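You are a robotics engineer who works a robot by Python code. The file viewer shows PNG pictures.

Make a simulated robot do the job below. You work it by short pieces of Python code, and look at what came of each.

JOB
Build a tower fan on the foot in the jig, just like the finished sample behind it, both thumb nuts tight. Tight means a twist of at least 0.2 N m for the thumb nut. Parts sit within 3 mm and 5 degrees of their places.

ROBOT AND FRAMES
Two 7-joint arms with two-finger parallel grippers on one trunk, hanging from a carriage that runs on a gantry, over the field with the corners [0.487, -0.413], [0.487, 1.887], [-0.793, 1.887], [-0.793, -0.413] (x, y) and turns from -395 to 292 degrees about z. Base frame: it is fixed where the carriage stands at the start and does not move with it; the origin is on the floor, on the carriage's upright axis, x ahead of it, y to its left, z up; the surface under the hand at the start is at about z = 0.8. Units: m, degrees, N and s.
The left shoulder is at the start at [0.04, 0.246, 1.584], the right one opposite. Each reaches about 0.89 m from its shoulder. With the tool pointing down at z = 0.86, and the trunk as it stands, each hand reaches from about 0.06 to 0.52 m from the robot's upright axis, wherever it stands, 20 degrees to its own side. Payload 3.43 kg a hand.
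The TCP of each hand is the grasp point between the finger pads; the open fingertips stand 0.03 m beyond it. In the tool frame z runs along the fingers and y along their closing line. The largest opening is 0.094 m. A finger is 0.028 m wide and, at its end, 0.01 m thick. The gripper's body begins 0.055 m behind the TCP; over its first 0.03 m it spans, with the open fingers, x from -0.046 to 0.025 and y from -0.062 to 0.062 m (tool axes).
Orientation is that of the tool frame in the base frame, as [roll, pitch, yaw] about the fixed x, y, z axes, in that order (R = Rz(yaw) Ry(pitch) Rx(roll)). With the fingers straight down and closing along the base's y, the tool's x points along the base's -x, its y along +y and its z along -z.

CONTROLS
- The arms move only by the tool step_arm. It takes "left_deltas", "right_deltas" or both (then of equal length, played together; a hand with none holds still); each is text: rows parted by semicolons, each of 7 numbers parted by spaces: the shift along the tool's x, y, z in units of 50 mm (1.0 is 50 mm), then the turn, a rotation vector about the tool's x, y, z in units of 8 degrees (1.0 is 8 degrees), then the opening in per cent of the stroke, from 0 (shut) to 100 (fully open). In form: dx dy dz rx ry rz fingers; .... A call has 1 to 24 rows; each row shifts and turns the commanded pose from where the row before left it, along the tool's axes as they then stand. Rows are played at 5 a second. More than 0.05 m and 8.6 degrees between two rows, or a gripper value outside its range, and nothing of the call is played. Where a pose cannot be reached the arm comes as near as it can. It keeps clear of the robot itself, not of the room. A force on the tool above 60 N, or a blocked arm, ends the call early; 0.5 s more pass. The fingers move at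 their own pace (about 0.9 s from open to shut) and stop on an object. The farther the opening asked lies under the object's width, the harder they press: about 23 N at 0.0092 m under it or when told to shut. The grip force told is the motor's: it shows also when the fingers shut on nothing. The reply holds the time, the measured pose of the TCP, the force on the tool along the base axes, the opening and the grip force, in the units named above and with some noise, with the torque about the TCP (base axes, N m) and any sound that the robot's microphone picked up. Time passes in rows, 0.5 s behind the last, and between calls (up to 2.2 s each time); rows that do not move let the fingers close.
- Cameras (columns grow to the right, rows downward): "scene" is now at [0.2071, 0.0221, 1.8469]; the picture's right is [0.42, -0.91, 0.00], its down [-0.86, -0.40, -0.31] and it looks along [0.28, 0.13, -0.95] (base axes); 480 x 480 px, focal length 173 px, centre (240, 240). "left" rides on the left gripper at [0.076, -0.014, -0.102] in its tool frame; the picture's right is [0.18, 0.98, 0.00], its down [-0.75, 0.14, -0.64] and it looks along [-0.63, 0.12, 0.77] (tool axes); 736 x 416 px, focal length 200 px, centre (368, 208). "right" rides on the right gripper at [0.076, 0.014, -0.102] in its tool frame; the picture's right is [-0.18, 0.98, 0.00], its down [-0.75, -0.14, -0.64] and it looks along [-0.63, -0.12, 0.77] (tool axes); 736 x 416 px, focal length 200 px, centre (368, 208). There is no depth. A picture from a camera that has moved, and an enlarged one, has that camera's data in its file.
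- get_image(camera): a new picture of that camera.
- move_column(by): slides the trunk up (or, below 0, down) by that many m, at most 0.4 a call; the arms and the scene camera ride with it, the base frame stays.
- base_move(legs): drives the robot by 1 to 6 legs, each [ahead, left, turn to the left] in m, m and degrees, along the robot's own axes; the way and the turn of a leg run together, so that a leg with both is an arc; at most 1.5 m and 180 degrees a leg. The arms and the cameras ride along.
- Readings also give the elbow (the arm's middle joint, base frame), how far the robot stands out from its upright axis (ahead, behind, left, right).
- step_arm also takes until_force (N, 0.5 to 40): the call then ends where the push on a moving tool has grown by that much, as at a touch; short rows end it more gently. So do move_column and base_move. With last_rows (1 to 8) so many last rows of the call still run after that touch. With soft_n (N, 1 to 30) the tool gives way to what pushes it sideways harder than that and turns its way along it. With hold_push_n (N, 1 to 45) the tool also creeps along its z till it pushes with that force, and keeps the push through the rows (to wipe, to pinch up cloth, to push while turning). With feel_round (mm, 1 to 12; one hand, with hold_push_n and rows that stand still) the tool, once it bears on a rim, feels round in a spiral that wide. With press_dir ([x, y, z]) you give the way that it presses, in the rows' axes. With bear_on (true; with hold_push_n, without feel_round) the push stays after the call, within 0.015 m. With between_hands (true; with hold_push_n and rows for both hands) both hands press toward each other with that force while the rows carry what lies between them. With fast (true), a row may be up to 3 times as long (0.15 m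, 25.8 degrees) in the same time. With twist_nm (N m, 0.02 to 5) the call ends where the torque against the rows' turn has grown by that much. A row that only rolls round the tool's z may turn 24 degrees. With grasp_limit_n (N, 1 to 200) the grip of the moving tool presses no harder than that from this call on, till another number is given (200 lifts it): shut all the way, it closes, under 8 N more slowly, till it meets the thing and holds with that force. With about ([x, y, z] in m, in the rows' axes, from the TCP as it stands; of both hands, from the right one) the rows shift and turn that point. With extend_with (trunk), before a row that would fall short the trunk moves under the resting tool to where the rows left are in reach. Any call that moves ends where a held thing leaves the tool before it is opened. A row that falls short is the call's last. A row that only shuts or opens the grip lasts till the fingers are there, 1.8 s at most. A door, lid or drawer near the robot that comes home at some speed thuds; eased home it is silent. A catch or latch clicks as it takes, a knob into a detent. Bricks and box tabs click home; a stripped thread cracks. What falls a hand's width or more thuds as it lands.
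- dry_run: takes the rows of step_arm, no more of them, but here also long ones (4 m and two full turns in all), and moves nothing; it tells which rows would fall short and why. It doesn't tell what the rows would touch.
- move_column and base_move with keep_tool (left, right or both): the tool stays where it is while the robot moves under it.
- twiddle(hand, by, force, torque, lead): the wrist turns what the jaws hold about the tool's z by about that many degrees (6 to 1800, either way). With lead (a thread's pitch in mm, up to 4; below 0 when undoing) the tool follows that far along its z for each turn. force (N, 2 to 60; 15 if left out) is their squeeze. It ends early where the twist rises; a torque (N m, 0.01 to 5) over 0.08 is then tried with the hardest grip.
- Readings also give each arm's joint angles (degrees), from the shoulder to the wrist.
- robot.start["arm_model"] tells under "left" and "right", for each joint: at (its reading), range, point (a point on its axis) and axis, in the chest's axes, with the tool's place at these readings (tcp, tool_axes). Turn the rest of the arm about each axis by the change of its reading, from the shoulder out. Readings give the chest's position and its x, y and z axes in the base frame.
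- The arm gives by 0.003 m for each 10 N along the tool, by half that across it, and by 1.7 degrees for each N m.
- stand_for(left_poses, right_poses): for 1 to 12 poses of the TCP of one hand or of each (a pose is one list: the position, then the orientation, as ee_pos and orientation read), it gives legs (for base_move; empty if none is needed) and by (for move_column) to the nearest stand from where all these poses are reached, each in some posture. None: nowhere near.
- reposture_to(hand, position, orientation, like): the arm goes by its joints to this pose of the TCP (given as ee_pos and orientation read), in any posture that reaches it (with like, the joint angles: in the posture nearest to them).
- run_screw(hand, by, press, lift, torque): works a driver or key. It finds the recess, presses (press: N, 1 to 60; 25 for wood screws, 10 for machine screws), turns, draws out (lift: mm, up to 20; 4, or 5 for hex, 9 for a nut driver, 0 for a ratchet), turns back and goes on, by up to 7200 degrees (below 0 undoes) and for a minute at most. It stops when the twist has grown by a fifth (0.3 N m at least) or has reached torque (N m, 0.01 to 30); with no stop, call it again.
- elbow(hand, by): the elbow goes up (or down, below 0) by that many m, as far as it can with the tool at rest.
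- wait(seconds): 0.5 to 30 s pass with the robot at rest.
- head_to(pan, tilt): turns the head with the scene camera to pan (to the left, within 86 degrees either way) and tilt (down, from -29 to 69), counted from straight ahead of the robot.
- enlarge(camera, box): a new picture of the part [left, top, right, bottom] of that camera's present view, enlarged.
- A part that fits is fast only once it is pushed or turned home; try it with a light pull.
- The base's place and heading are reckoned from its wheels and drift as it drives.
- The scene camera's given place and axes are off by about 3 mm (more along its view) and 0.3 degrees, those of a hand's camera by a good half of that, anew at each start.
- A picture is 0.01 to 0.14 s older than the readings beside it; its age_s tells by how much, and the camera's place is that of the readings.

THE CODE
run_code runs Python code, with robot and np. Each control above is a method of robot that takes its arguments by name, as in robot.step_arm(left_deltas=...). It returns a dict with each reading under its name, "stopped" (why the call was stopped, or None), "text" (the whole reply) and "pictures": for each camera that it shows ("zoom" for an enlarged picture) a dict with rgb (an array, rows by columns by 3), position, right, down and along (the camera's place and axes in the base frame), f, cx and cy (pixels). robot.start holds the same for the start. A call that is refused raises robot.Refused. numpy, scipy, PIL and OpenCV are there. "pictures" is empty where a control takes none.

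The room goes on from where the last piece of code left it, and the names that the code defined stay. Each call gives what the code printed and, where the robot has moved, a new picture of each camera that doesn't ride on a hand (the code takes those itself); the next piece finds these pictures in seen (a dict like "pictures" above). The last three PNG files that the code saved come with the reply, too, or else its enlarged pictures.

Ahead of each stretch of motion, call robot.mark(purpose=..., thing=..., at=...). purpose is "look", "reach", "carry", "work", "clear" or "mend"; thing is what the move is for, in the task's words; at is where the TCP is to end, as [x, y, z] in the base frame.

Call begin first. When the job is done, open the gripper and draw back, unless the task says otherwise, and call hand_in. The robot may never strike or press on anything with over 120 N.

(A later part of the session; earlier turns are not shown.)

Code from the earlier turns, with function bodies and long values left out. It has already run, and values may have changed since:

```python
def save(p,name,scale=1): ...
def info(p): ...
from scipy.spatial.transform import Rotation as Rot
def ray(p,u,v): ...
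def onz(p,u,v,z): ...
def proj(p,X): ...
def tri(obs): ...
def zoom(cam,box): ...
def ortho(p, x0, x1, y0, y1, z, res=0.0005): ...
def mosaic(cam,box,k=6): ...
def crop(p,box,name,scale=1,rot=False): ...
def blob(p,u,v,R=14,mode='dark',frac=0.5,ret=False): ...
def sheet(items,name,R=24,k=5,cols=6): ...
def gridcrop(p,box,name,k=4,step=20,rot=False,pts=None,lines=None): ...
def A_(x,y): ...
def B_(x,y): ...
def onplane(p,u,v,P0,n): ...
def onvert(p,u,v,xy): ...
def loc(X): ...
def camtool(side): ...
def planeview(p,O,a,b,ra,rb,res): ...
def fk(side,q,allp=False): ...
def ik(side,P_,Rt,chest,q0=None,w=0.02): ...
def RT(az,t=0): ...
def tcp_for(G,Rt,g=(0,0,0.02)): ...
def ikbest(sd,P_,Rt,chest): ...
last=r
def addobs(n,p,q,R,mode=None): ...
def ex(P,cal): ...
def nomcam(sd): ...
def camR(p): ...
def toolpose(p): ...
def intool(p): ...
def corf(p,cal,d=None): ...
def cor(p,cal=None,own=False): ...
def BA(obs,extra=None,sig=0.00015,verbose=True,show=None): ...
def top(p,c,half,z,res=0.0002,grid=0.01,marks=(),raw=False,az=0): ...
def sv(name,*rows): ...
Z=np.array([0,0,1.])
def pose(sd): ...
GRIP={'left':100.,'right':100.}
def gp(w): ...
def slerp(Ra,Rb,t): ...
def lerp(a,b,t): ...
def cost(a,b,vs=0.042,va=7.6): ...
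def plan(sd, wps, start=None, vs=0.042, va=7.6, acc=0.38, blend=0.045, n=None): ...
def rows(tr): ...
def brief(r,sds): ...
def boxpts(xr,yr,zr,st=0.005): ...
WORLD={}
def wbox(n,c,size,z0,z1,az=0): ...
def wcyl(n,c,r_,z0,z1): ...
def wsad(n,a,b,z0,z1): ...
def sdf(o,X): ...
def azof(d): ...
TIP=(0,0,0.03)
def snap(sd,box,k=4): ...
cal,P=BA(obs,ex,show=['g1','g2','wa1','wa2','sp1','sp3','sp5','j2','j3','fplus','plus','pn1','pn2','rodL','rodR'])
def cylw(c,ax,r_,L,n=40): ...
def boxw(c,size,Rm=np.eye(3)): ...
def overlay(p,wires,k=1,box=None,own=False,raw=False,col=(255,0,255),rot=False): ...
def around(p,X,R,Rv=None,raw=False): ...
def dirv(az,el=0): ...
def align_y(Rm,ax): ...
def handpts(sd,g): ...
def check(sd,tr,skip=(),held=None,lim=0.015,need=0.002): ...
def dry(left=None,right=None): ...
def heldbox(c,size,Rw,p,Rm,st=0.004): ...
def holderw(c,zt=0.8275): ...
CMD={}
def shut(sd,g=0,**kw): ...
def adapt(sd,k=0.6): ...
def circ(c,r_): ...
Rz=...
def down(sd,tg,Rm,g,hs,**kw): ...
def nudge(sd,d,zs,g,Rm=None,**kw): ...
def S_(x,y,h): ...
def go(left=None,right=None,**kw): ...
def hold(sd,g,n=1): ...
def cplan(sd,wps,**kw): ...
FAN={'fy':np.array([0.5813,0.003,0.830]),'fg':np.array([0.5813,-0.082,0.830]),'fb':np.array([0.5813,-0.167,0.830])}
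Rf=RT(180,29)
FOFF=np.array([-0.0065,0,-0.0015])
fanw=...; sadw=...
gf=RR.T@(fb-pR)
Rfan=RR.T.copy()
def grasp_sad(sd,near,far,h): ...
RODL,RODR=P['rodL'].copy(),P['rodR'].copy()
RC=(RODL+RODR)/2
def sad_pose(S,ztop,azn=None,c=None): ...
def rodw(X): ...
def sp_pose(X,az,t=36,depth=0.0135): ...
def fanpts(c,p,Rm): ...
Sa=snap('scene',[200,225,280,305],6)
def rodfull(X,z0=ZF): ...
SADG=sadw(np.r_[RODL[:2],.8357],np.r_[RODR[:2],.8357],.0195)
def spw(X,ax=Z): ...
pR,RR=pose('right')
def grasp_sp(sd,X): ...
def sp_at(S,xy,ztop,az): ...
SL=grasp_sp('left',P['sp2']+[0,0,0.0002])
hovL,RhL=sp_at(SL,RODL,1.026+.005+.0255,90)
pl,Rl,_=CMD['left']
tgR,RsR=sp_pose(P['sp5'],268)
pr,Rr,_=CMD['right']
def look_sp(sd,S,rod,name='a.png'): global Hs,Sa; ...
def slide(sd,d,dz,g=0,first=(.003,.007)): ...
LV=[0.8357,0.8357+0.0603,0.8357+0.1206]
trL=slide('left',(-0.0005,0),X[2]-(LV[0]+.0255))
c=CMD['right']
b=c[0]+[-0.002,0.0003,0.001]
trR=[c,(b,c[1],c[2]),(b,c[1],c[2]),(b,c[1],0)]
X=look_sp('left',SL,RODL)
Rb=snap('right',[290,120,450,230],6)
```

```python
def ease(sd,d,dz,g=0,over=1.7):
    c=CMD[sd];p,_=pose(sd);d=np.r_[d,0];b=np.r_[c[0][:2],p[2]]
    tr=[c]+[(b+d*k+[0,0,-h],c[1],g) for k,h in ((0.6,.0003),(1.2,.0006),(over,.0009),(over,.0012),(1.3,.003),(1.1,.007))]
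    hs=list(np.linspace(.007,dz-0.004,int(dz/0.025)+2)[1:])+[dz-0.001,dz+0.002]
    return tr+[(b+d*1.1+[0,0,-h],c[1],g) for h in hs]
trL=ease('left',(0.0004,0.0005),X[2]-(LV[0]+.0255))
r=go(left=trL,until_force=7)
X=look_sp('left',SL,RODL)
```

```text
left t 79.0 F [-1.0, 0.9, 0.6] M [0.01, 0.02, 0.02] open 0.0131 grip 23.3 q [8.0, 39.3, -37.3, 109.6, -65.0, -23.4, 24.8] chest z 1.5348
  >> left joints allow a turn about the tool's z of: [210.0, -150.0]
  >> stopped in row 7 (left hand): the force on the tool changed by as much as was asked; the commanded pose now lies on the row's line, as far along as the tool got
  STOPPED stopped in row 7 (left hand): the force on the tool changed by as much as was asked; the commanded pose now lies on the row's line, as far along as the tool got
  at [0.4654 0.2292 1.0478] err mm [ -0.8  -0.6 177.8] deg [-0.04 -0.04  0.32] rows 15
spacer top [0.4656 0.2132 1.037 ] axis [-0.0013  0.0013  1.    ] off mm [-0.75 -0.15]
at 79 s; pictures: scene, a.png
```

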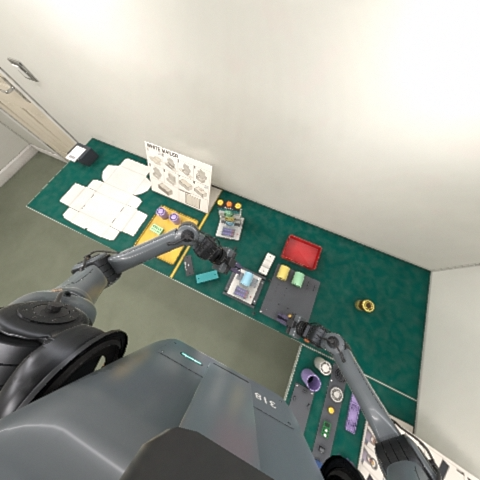

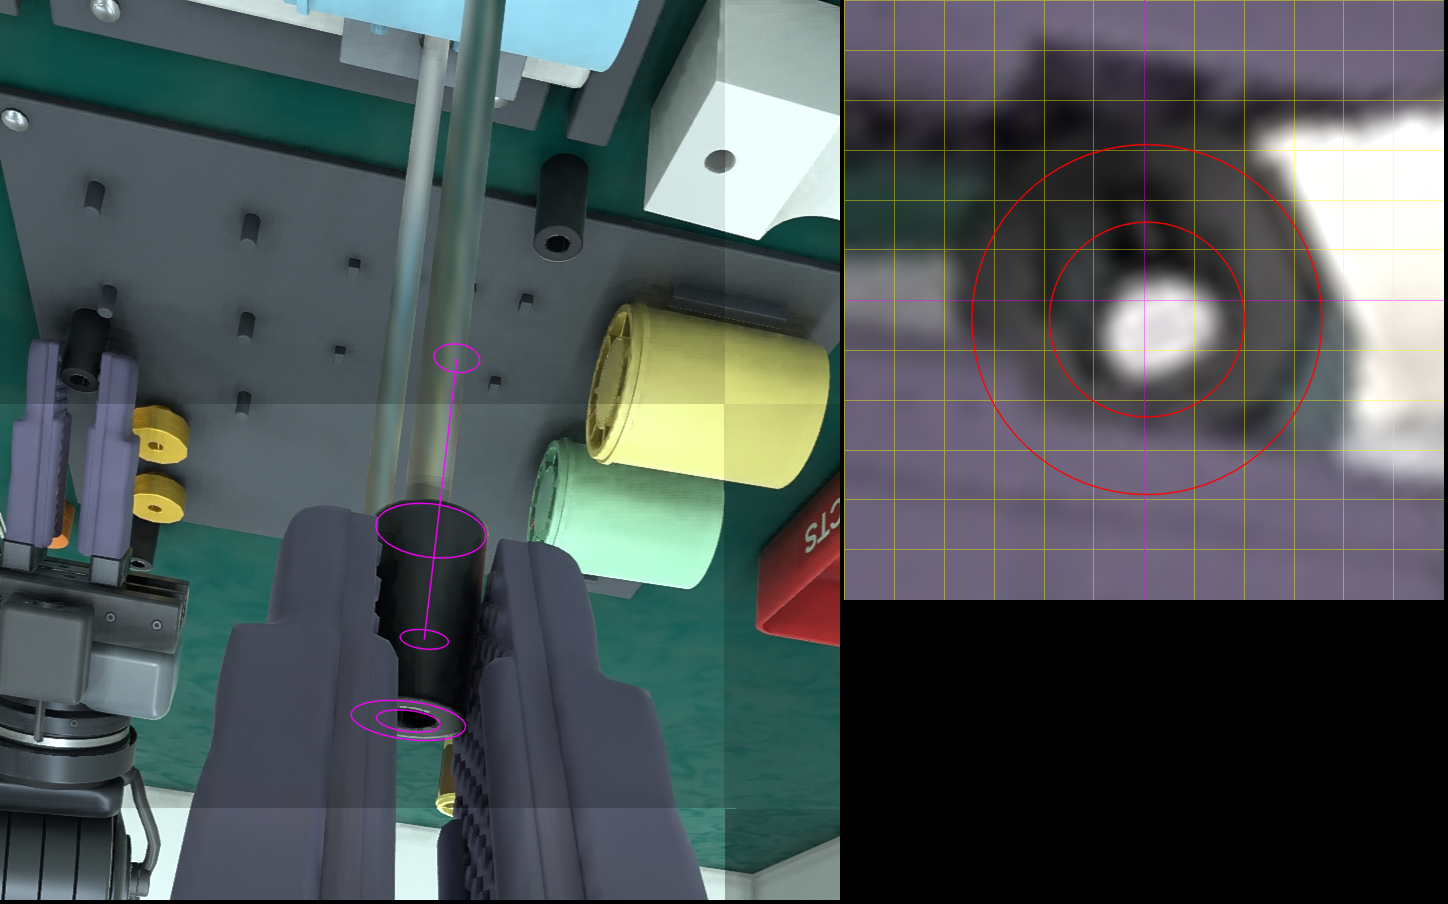

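```python
def feel(sd,mm=1.5,push=6,n=3):
    global last
    p,Rm=pose(sd);dn=Rm.T@(-Z)
    r=robot.step_arm(**{sd+'_deltas':'; '.join([f'0 0 0 0 0 0 {GRIP[sd]:.1f}']*n)},hold_push_n=push,feel_round=mm,press_dir=[round(float(x),4) for x in dn]);last=r
    brief(r,[sd]);p2,R2=pose(sd);print('  moved mm',np.round((p2-p)*1000,1),'turn',np.round(np.degrees(Rot.from_matrix(R2@Rm.T).as_rotvec()),2));CMD[sd]=(p2,R2,GRIP[sd]);return r
robot.mark(purpose='work',thing='spacer over the shoulder of the left rod',at=trL[-1][0].round(3).tolist())
r=feel('left',1.5,6)
X=look_sp('left',SL,RODL)
```

```text
left t 89.7 F [0.7, -0.7, -0.1] M [0.01, 0.0, -0.03] open 0.0131 grip 22.7 q [6.2, 35.5, -41.0, 96.1, -55.8, -21.6, 10.7] chest z 1.5349
  >> left_mean force: [-0.23, 0.26, 1.33]
  >> right_mean force: [-0.02, -0.08, 0.02]
  >> left joints allow a turn about the tool's z of: [200.0, -180.0]
  >> the left tool went since the first touch: [-0.0011, -0.0005, -0.0769]
  moved mm [  0.5   0.5 -78.1] turn [ 0.   -0.02 -0.11]
spacer top [0.466  0.2136 0.9589] axis [-0.0016  0.0012  1.    ] off mm [-0.28  0.33]
at 90 s; pictures: scene, a.png
```

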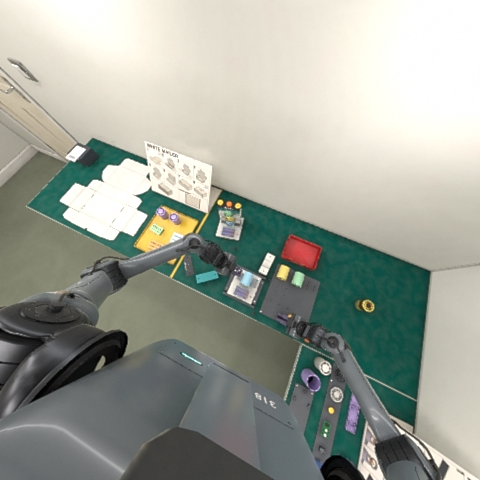

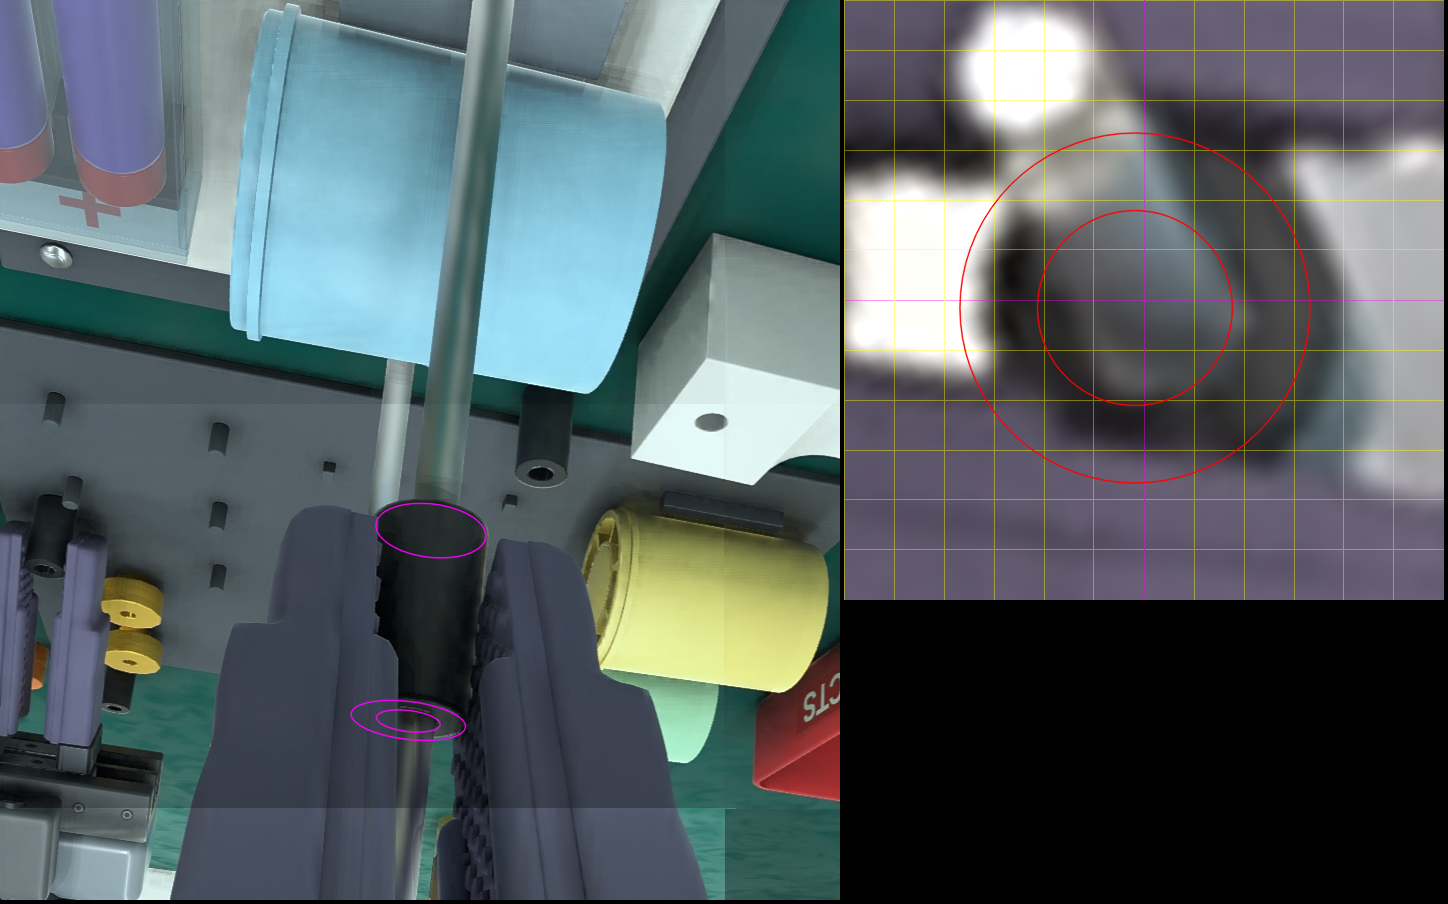

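```python
def rest(sd,dz,g=0,**kw):
    c=CMD[sd];p,_=pose(sd);b=np.r_[c[0][:2],p[2]]
    hs=list(np.linspace(0,dz-0.004,int(dz/0.025)+2)[1:])+[dz-0.001,dz+0.0025]
    return go(**{sd:[c]+[(b+[0,0,-h],c[1],g) for h in hs]},until_force=kw.get('until_force',7))
robot.mark(purpose='carry',thing='spacer down the left rod',at=trL[-1][0].round(3).tolist())
r=rest('left',X[2]-(LV[0]+.0255))
X=look_sp('left',SL,RODL)
```

```text
left t 94.7 F [0.2, -1.6, 0.7] M [0.02, 0.01, 0.03] open 0.0131 grip 23.2 q [8.2, 28.1, -46.1, 74.1, -46.6, -14.7, -4.6] chest z 1.5349
  >> left joints allow a turn about the tool's z of: [220.0, -230.0]
  >> stopped in row 6 (left hand): the force on the tool changed by as much as was asked; the commanded pose now lies on the row's line, as far along as the tool got
  STOPPED stopped in row 6 (left hand): the force on the tool changed by as much as was asked; the commanded pose now lies on the row's line, as far along as the tool got
  at [0.4653 0.2295 0.8724] err mm [-0.6 -0.2  2.8] deg [-0.02  0.03  0.04] rows 6
spacer top [0.4654 0.2134 0.8615] axis [-0.0011  0.0015  1.    ] off mm [-0.93  0.12]
at 95 s; pictures: scene, a.png
```

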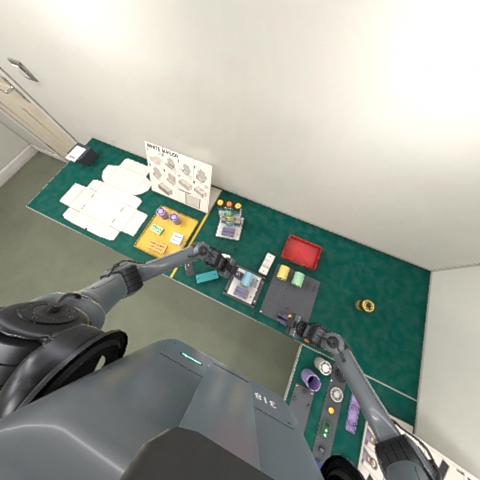

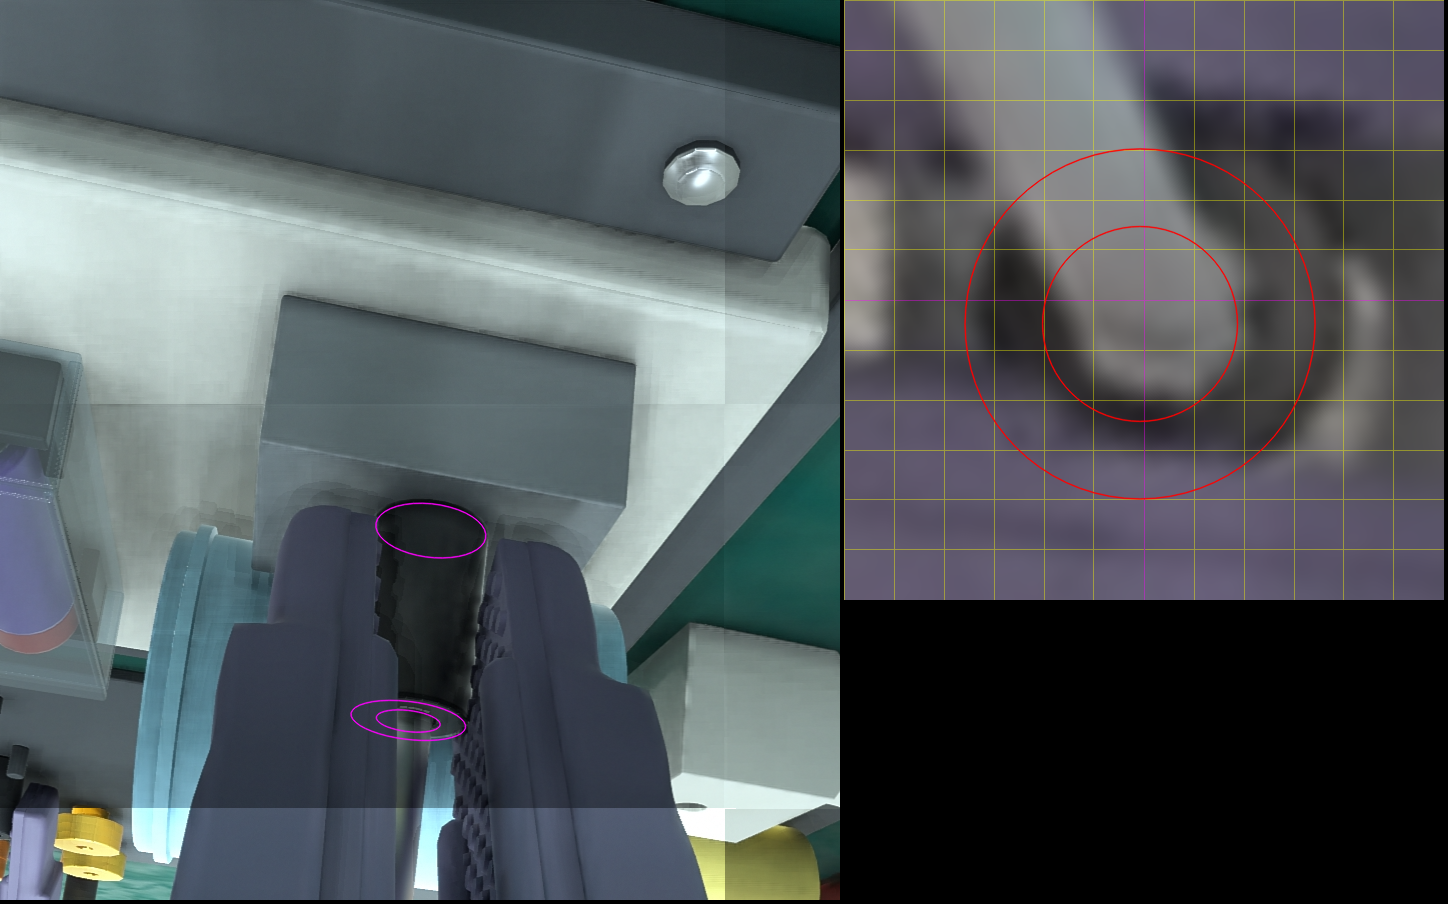

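```python
def release(sd,w,thing):
    p,Rm=pose(sd);c=CMD[sd];CMD[sd]=(0.5*(c[0]+p),c[1],c[2])
    robot.mark(purpose='clear',thing=thing,at=CMD[sd][0].round(3).tolist())
    return go(**{sd:hold(sd,gp(w))},quiet=True)
r=release('left',0.030,'spacer')
wcyl('spL0',RODL,.007,.83,.862)
SR=grasp_sp('right',P['sp5']+[0,-0.0005,-0.0003]);print(SR['top'],SR['t']);del WORLD['sp5']
hovR,RhR=sp_at(SR,RODR,1.026+.005+.0255,270);pr,Rr,_=CMD['right']
trR=cplan('right',[(pr+[0,0,0.07],Rr,0,0.04),(hovR+[-0.02,-0.04,0.03],RhR,0,0.04),(hovR+[0,0,0.014],RhR,0,0.012),(hovR,RhR,0)],vs=0.032)
RwL=RT(azof(P['wb2']-P['wb1']),36);tgL=tcp_for(P['wb2']-[0,0,0.0155],RwL,TIP);pl,Rl,_=CMD['left']
trL=cplan('left',[(pl+[0,0.035,0.03],Rl,None,0.02),(tgL+[-0.005,-0.02,0.07],RwL,gp(0.062),0.04),(tgL+[0,0,0.035],RwL,gp(0.062),0.02),(tgL,RwL,gp(0.062))],n=len(trR)-1)
if all([check('left',trL,skip=[('finger','tower')]),check('right',trR,held=SR['pts']),dry(trL,trR)]):
    robot.mark(purpose='carry',thing='spacer to the right rod (right hand); left hand reaches for a white saddle',at=hovR.round(3).tolist())
    r=go(left=trL,right=trR)
    X=look_sp('right',SR,RODR)
    Lb=snap('left',[280,110,440,230],6);sv('b.png',[overlay(Lb,sadw(P['wb2'],P['wb1'],.0335))])
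```

```text
[-0.0093  0.      0.0186] 36.06471922117925
left 14 rows; near: finger-spL0 7mm@0, finger-fan0 8mm@0, finger-wB 9mm@13, body-rodL 9mm@0, finger-table 10mm@14, finger-rodL 12mm@0
right 14 rows; near: finger-plate 4mm@0, held-rodR 6mm@14, finger-table 8mm@0, finger-rodR 13mm@14, held-plate 14mm@1
every row is in reach
left t 98.9 F [-0.5, -0.6, -0.9] M [0.03, -0.01, -0.01] open 0.0618 grip 0.0 q [15.5, 36.0, -43.6, 49.6, -51.5, 7.0, -14.3] chest z 1.5349
right t 98.9 F [0.4, -0.8, -0.1] M [-0.04, -0.01, 0.02] open 0.0137 grip 23.0 q [15.5, 33.0, -46.4, 109.7, -64.9, -29.0, 32.7] chest z 1.5349
  >> left joints allow a turn about the tool's z of: [230.0, -300.0]
  >> right joints allow a turn about the tool's z of: [140.0, -220.0]
  at [0.5083 0.4249 0.8423] err mm [ 1.6  0.2 -0.2] deg [ 0.01 -0.1  -0.28] rows 14
  at [0.4662 0.1018 1.0627] err mm [-0.3 -1.1 -3.3] deg [-0.    0.13  0.07] rows 14
spacer top [0.4661 0.1203 1.0532] axis [0.0023 0.0001 1.    ] off mm [-0.39 -1.11]
at 99 s; pictures: scene, a.png, b.png
```

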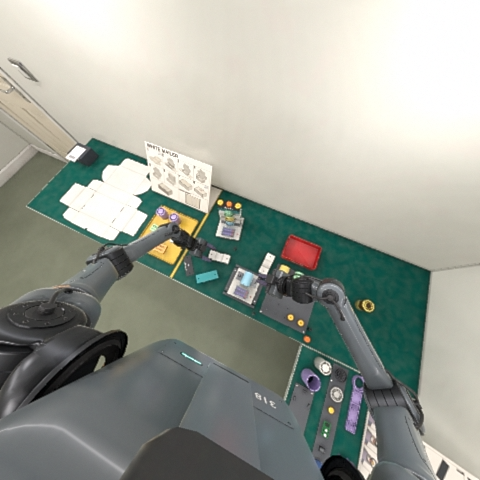

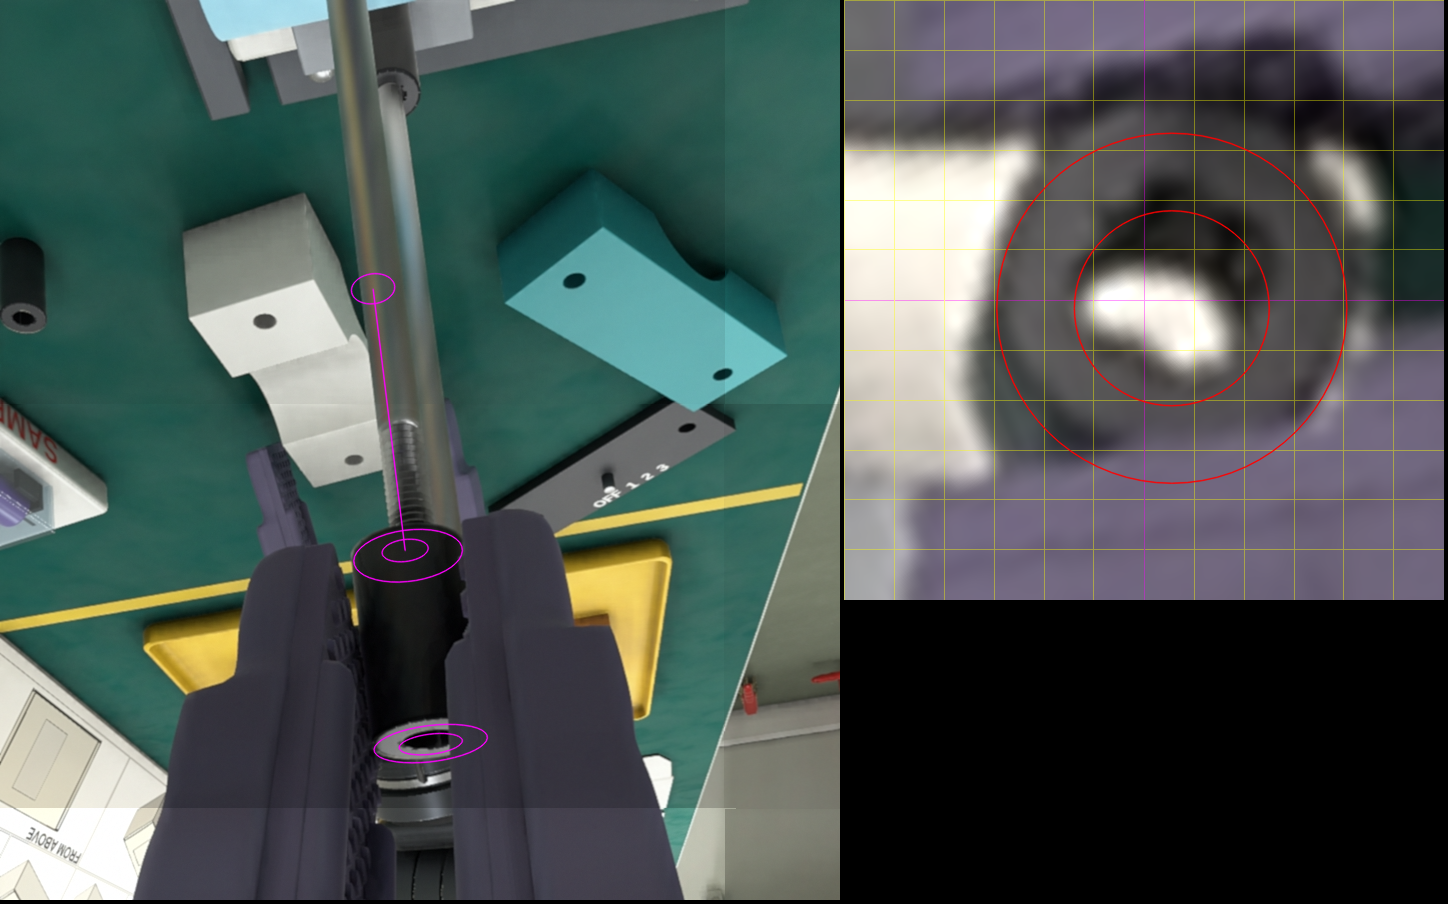

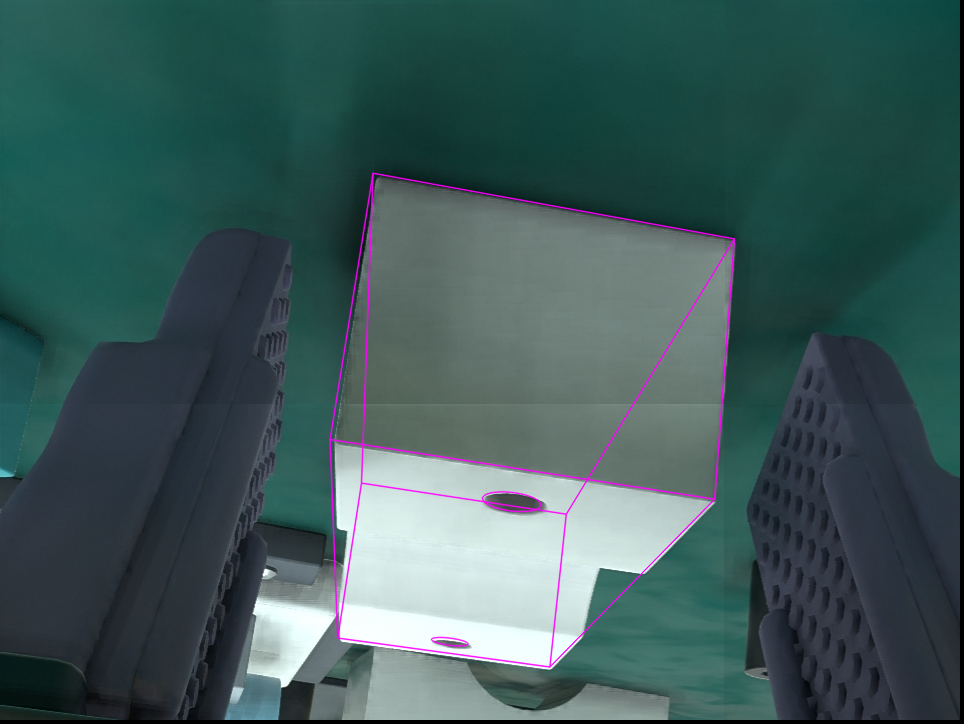

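```python
def sp_top(sd,S): p,Rm=pose(sd);return p+Rm@S['top']
def sp_down(sd,S,d,ztop,other=None,thing='spacer'):
    X=sp_top(sd,S);tr=slide(sd,d,X[2]-ztop,first=(.001,.004))
    robot.mark(purpose='carry',thing=thing+' down the rod',at=tr[-1][0].round(3).tolist())
    r=go(**{sd:tr},**(other or {}),until_force=5);X=sp_top(sd,S);print('top',X)
    if X[2]-ztop>0.004 and 1.008<X[2]-.0255<1.0135:
        r=feel(sd,1.5,6);X=sp_top(sd,S);print('top',X)
        if X[2]-ztop>0.002 and X[2]-.0255<1.0:
            r=rest(sd,X[2]-ztop);X=sp_top(sd,S);print('top',X)
    return X
c=CMD['left'];b=c[0]+[-0.0014,-0.0002,0];trL=[c,(b,c[1],c[2]),(b,c[1],c[2]),(b,c[1],0)]
X=sp_down('right',SR,(-0.0003,0.0009),LV[0]+.0255,other={'left':trL})
X=look_sp('right',SR,RODR)
Lb=snap('left',[280,110,440,230],6);sv('b.png',[overlay(Lb,sadw(P['wb2'],P['wb1'],.0335))])
```

```text
left t 107.8 F [0.8, -0.5, 0.6] M [0.02, 0.05, 0.01] open 0.0437 grip 22.9 q [14.7, 36.3, -43.2, 50.5, -51.2, 6.8, -13.9] chest z 1.5349
right t 107.8 F [0.1, -0.1, 0.2] M [0.0, 0.01, 0.0] open 0.0137 grip 22.8 q [12.9, 22.5, -54.8, 71.8, -41.8, -17.1, -0.1] chest z 1.5349
  >> left joints allow a turn about the tool's z of: [230.0, -300.0]
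  >> right joints allow a turn about the tool's z of: [190.0, -230.0]
  >> stopped in row 12 (right hand): the force on the tool changed by as much as was asked; the commanded pose now lies on the row's line, as far along as the tool got
  STOPPED stopped in row 12 (right hand): the force on the tool changed by as much as was asked; the commanded pose now lies on the row's line, as far along as the tool got
  at [0.5049 0.424  0.8419] err mm [-1.  -0.5 -0.6] deg [ 0.02 -0.07  0.24] rows 12
  at [0.466  0.1031 0.8715] err mm [-0.  -0.3  2.7] deg [-0.1   0.17  0.09] rows 12
top [0.466  0.1216 0.8619]
spacer top [0.466  0.1216 0.8619] axis [0.0037 0.0018 1.    ] off mm [-0.59  0.17]
at 108 s; pictures: scene, a.png, b.png
```

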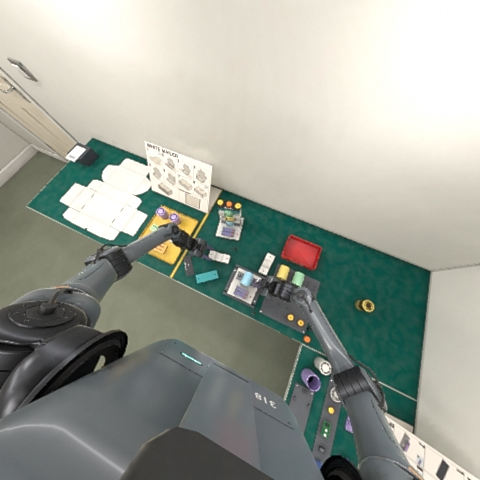

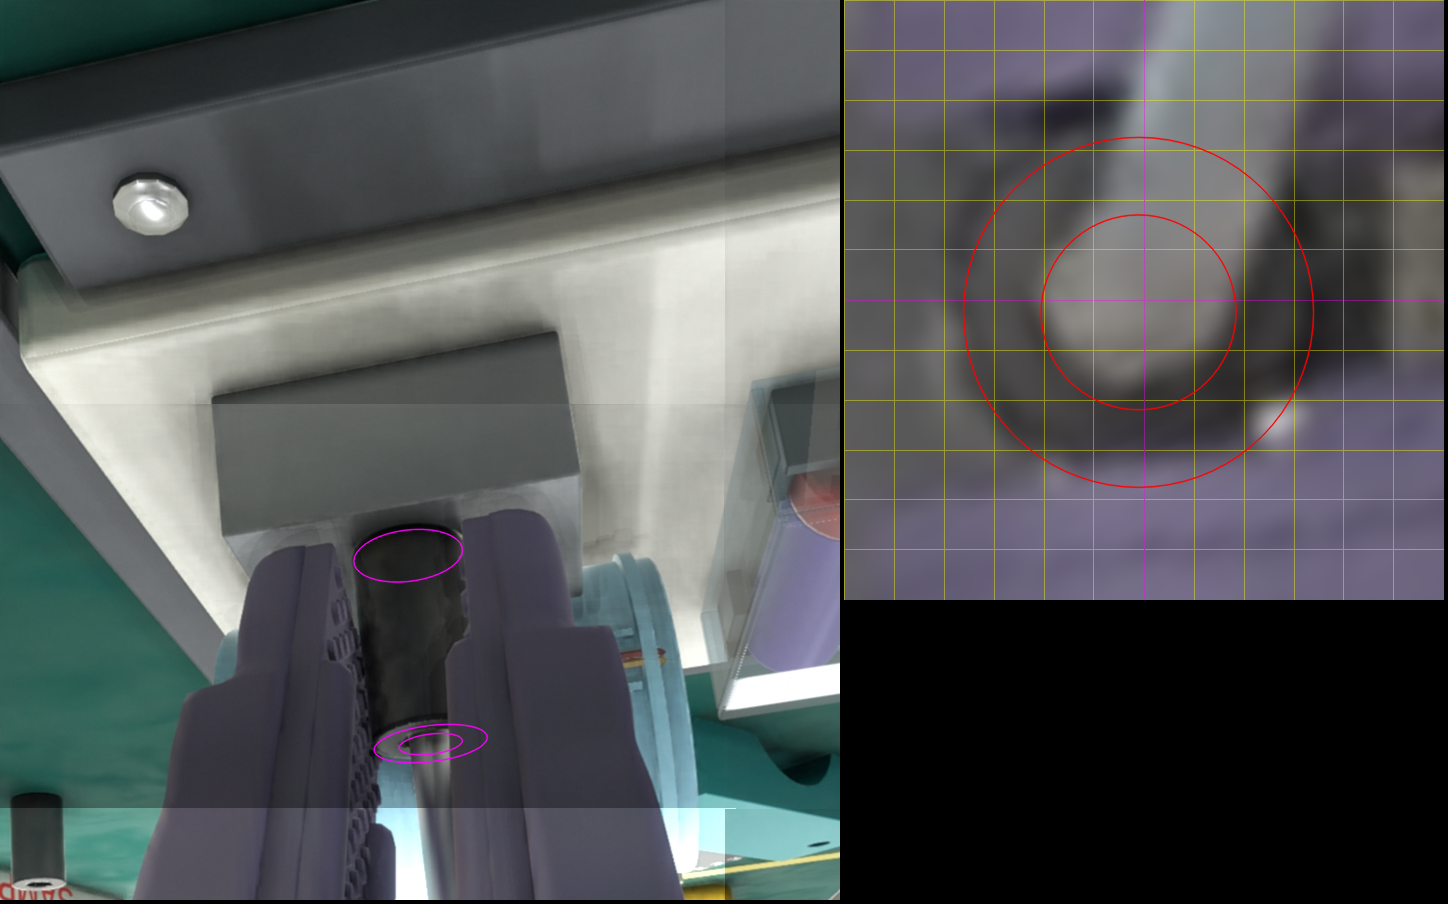

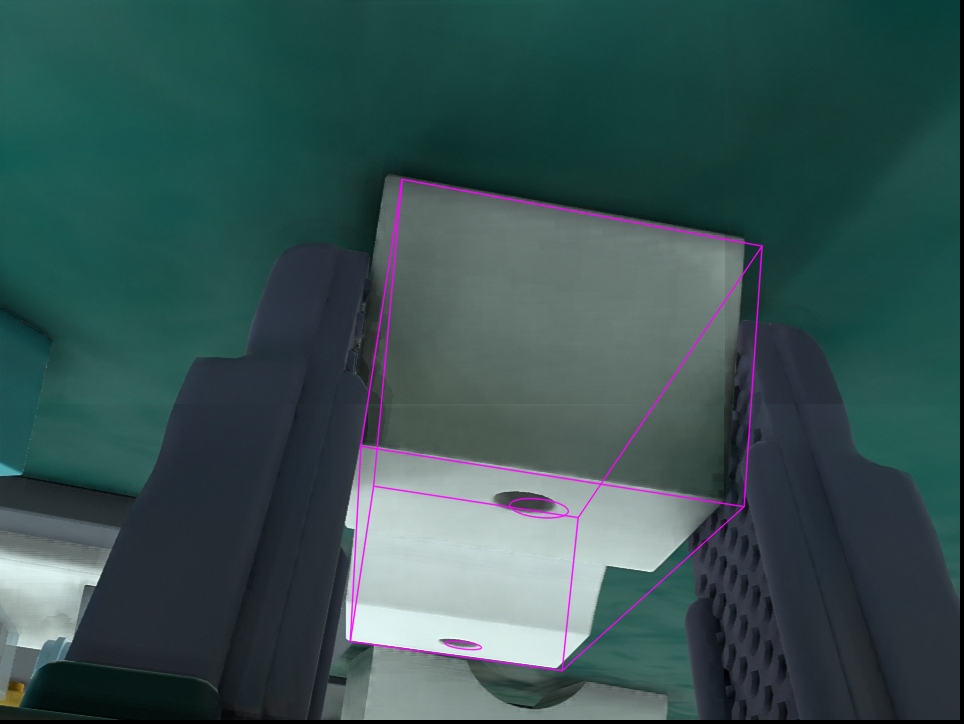

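```python
def grasp_sad(sd,near,far,h):
    p,Rm=pose(sd);a,b=Rm.T@(near-p),Rm.T@(far-p);m=(a+b)/2;m[1]=0
    up=Rm.T@Z;up[1]=0;up/=np.linalg.norm(up);e=np.cross([0,1,0],up);e*=np.sign(e@(a-b))
    S={'near':m+e*.046,'far':m-e*.046,'R':np.stack([e,np.cross(up,e),up],1),'h':h}
    S['pts']=boxpts((-.058,.058),(-.022,.022),(-h,0),.004)@S['R'].T+m;return S
def sad_now(sd,S):
    p,Rm=pose(sd);return p+Rm@S['near'],p+Rm@S['far'],Rm@S['R']
def sadw3(sd,S):
    a,b,Rw=sad_now(sd,S);return boxw((a+b)/2-Rw[:,2]*S['h']/2,(.116,.044,S['h']),Rw)+cylw(a,Rw[:,2],.0039,0)[:1]+cylw(b,Rw[:,2],.0039,0)[:1]
def look_sad(sd,S,name='a.png',box=(270,70,460,230)):
    global Hs,Sa
    a,b,Rw=sad_now(sd,S);l,r_=(a,b) if a[1]>b[1] else (b,a);print('holes',l,r_,'off',np.round((l-RODL)[:2]*1000,2),np.round((r_-RODR)[:2]*1000,2),'up',Rw[:,2])
    Hs=snap(sd,list(box),6);Sa=snap('scene',[200,225,280,305],6)
    t=np.vstack([top(Sa,rod,0.008,X[2],res=0.00004,grid=0.002,marks=[(*X[:2],.0039)]) for rod,X in ((RODL,l),(RODR,r_))])
    sv(name,[overlay(Hs,sadw3(sd,S)+rodw(RODL)+rodw(RODR)),t]);return l,r_
SW=grasp_sad('left',P['wb2'],P['wb1'],0.0335);del WORLD['wB']
sv('c.png',[overlay(Lb,sadw3('left',SW))])
r=release('right',0.030,'spacer');wcyl('spR0',RODR,.007,.83,.862)
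hov,Rh=sad_pose(SW,1.026+0.007+SW['h']);pl,Rl,_=CMD['left']
FAN['fy'][1]=0.002;FAN['fg'][1]=-0.083
tg=tcp_for(FAN['fy']+FOFF+[0,0,0.0005],Rf,TIP);pr,Rr,_=CMD['right']
trR=cplan('right',[(pr+[0,-0.04,0.035],Rr,None,0.02),((0.49,0.0,0.935),slerp(Rr,Rf,0.7),gp(0.066),0.03),(tg+[-0.02,0,0.055],Rf,gp(0.068),0.03),(tg,Rf,gp(0.068))])
trL=cplan('left',[(pl+[0,0,0.08],Rl,0,0.04),(hov+[0.01,0.09,0.035],Rh,0,0.06),(hov+[0,0,0.016],Rh,0,0.014),(hov,Rh,0)],n=len(trR)-1)
ok=all([check('left',trL,held=SW['pts']),check('right',trR,skip=[('finger','tower')]),dry(trL,trR)])
```

```text
left 17 rows; near: held-rodL 4mm@10, held-rodR 7mm@17, finger-table 10mm@0, held-table 11mm@1
right 17 rows; near: finger-fy 6mm@15, finger-fg 7mm@16, finger-spR0 8mm@0, finger-fan0 10mm@0, body-rodR 11mm@0, finger-rodR 12mm@0
every row is in reach
at 109 s; pictures: scene, c.png
```

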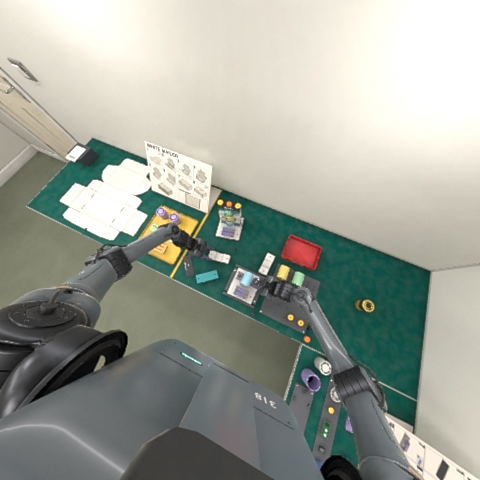

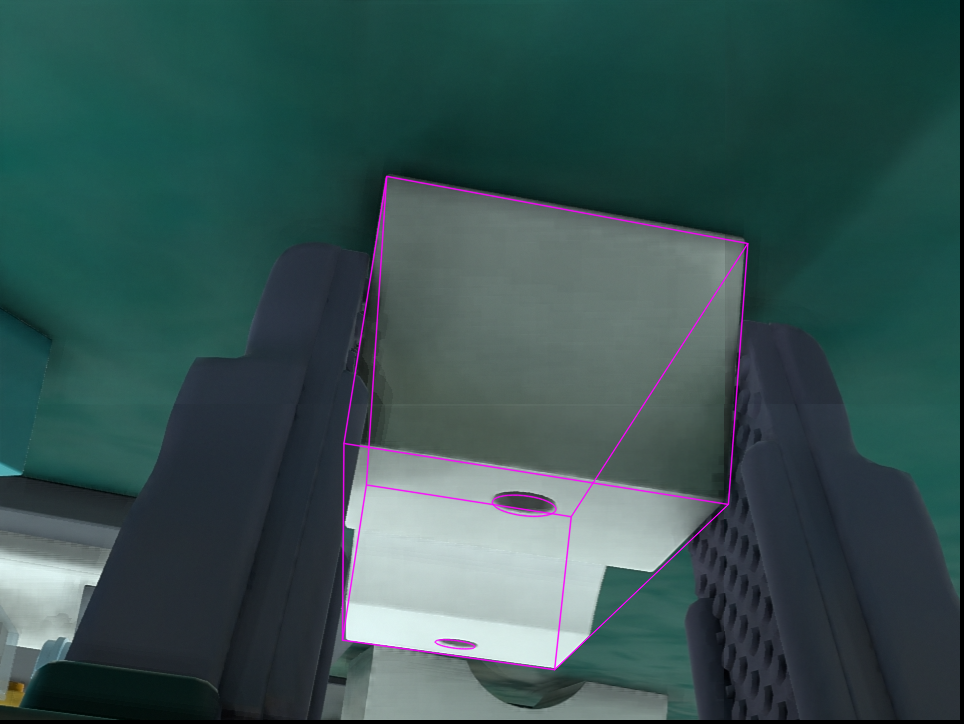

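```python
trL=cplan('left',[(pl+[0,0,0.10],Rl,0,0.04),(hov+[0.025,0.13,0.04],Rh,0,0.06),(hov+[0,0,0.02],Rh,0,0.016),(hov,Rh,0)],n=len(trR)-1)
if all([check('left',trL,held=SW['pts'],need=0.006),dry(trL,trR)]):
    robot.mark(purpose='carry',thing='white saddle over the rods (left hand); right hand reaches for the yellow fan',at=hov.round(3).tolist())
    r=go(left=trL,right=trR)
    l_,r_=look_sad('left',SW)
    Rb=snap('right',[270,90,470,240],5);sv('b.png',[overlay(Rb,fanw(FAN['fy']))])
```

```text
left 17 rows; near: held-rodL 7mm@17, held-rodR 7mm@17, finger-table 10mm@0, held-table 12mm@1
every row is in reach
left t 112.5 F [0.8, -0.3, -0.5] M [0.04, 0.01, 0.07] open 0.0437 grip 22.9 q [11.2, 42.0, -39.1, 114.3, -66.6, -22.8, 31.3] chest z 1.5349
right t 112.5 F [0.8, -0.2, 0.4] M [0.0, 0.02, 0.01] open 0.068 grip 0.1 q [-1.6, 12.6, -40.1, 73.9, 13.8, -41.9, 31.2] chest z 1.5349
  >> left joints allow a turn about the tool's z of: [210.0, -140.0]
  >> right joints allow a turn about the tool's z of: [80.0, -330.0]
  at [0.4662 0.2304 1.074 ] err mm [-0.2 -0.1 -0.6] deg [ 0.22 -0.13  0.42] rows 17
  at [0.5602 0.0024 0.8541] err mm [-0.   0.4 -1.1] deg [0.19 0.27 0.28] rows 17
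holes [0.4663 0.2133 1.0658] [0.4671 0.1213 1.0654] off [-0.01 -0.  ] [ 0.66 -0.11] up [-0.0023 -0.0039  1.    ]
at 113 s; pictures: scene, a.png, b.png
```

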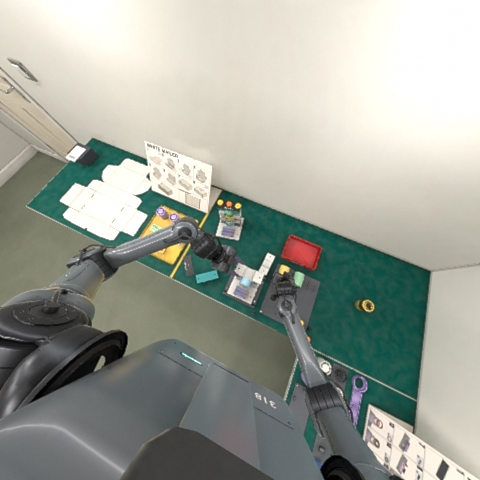

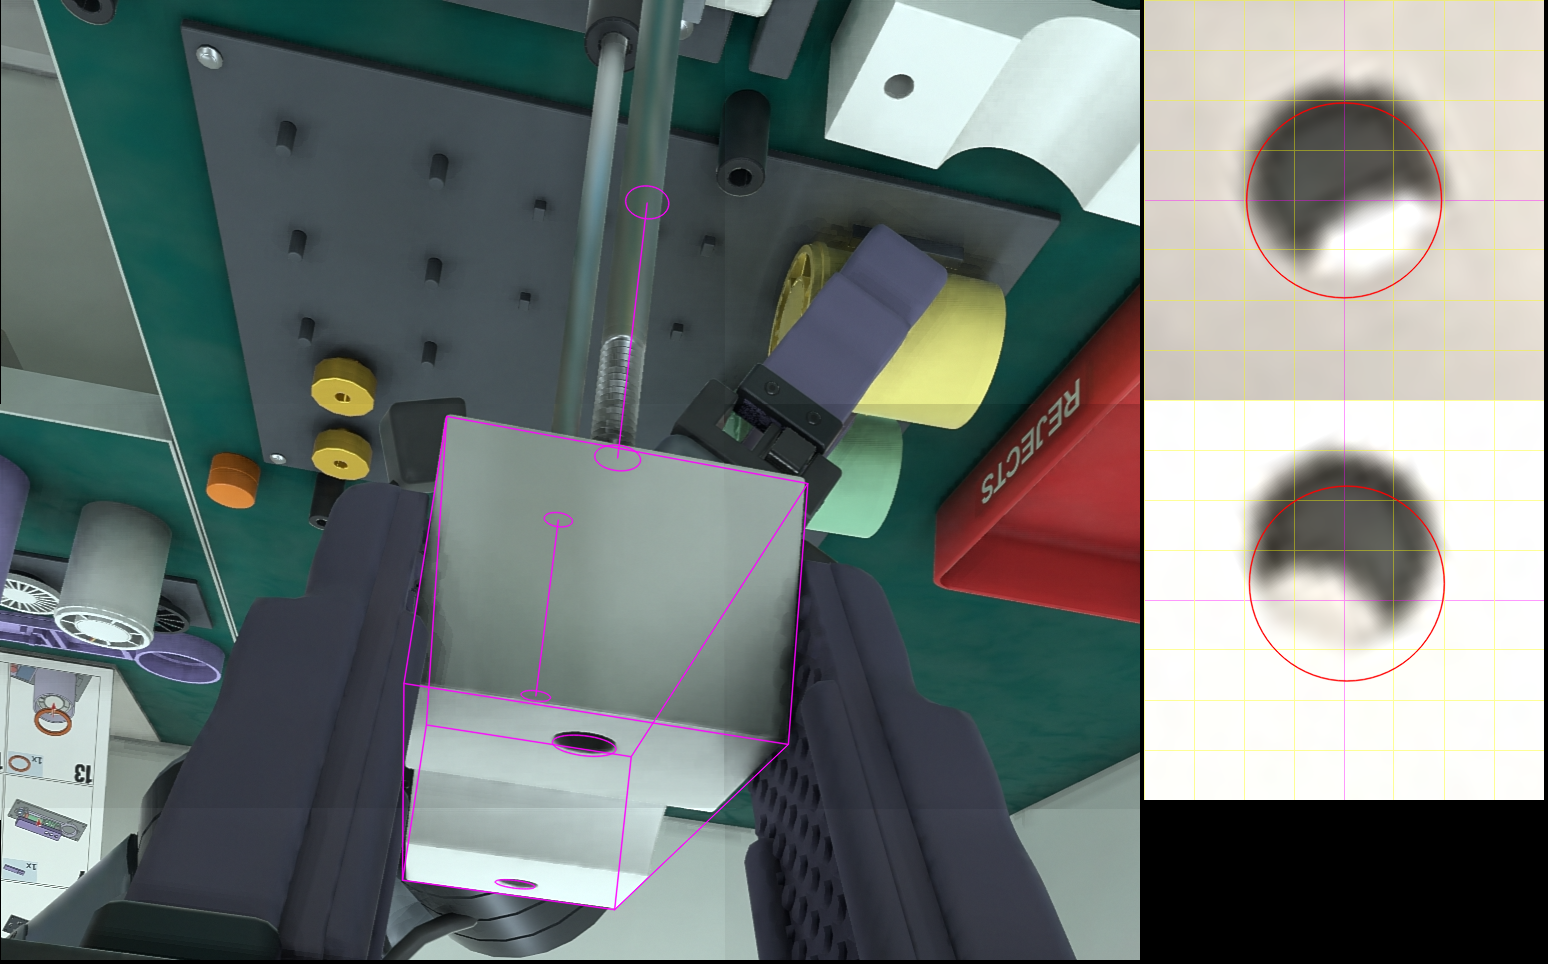

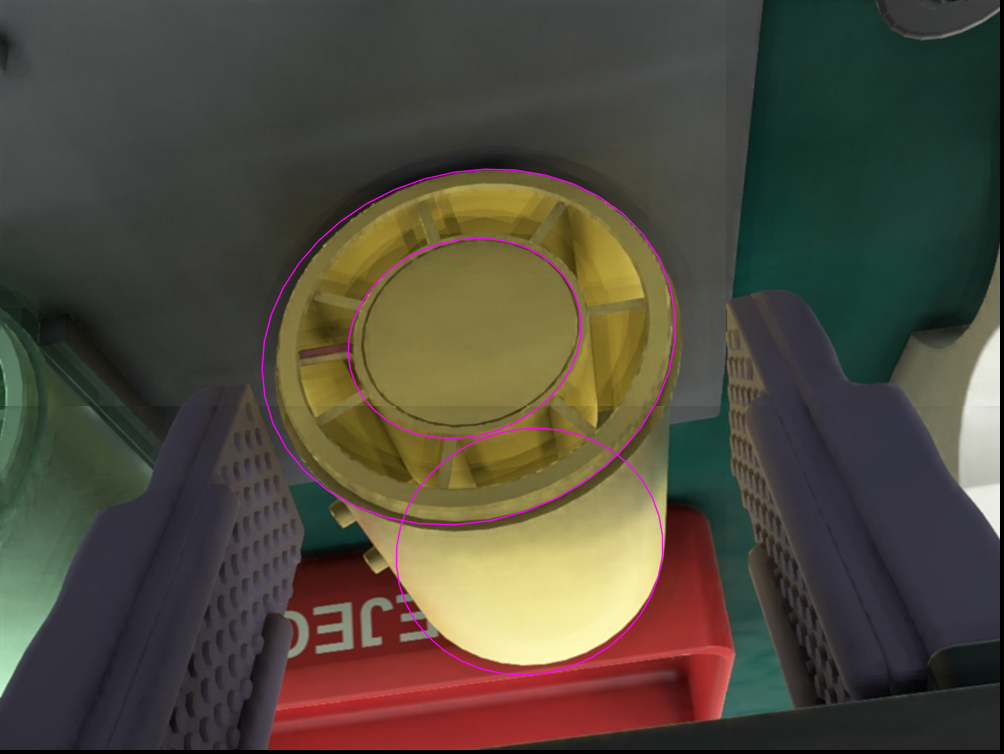

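```python
def sad_down(sd,S,offL,offR,ztop,other=None,thing='saddle',k=0.9):
    a,b,_=sad_now(sd,S);m=(a+b)/2;offL,offR=np.array(offL)/1000,np.array(offR)/1000
    th=-(offR[0]-offL[0])/0.092*k;d=-(offL+offR)/2*k;c=CMD[sd];p,_=pose(sd);Q=Rz(np.degrees(th))
    b0=m+Q@(c[0]-m)+np.r_[d,0];b0[2]=p[2];Rm=Q@c[1];dz=m[2]-ztop
    hs=[.001,.004]+list(np.linspace(.004,dz-0.004,int(dz/0.025)+2)[1:])+[dz-0.001,dz+0.0025]
    tr=[c]+[(b0+[0,0,-h],Rm,0) for h in hs]
    robot.mark(purpose='carry',thing=thing+' down the rods',at=tr[-1][0].round(3).tolist())
    r=go(**{sd:tr},**(other or {}),until_force=5);a,b,_=sad_now(sd,S);print('holes',a,b,'to go',(a[2]+b[2])/2-ztop);return r
r=sad_down('left',SW,(0.7,0.3),(2.1,0.25),LV[1],other={'right':hold('right',0)},thing='white saddle')
l_,r_=look_sad('left',SW)
Rb=snap('right',[270,90,470,240],5);pR,RR=pose('right');sv('b.png',[overlay(Rb,fanw(pR+RR@gf,RR@Rfan[:,0]))])
```

```text
left t 120.5 F [1.0, -0.9, -0.4] M [0.02, 0.02, -0.05] open 0.0437 grip 22.9 q [8.9, 31.8, -47.3, 81.8, -48.4, -16.4, 1.1] chest z 1.5349
right t 120.5 F [1.2, -0.8, -0.8] M [0.02, -0.02, 0.01] open 0.0496 grip 22.6 q [-1.6, 12.5, -40.1, 73.9, 13.9, -41.9, 31.2] chest z 1.5349
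  >> left joints allow a turn about the tool's z of: [220.0, -220.0]
  >> right joints allow a turn about the tool's z of: [80.0, -330.0]
  >> stopped in row 11 (left hand): the force on the tool changed by as much as was asked; the commanded pose now lies on the row's line, as far along as the tool got
  STOPPED stopped in row 11 (left hand): the force on the tool changed by as much as was asked; the commanded pose now lies on the row's line, as far along as the tool got
  at [0.4661 0.2293 0.9044] err mm [ 0.2 -0.9  2.6] deg [-0.1  -0.18  0.14] rows 11
  at [0.5599 0.0029 0.8539] err mm [-0.3  0.7 -0.9] deg [0.13 0.19 0.19] rows 11
holes [0.466  0.2121 0.8963] [0.4653 0.1202 0.8963] to go 0.00032461203883038525
holes [0.466  0.2121 0.8963] [0.4653 0.1202 0.8963] off [-0.35 -1.13] [-1.14 -1.24] up [-0.004   0.0004  1.    ]
at 121 s; pictures: scene, a.png, b.png
```

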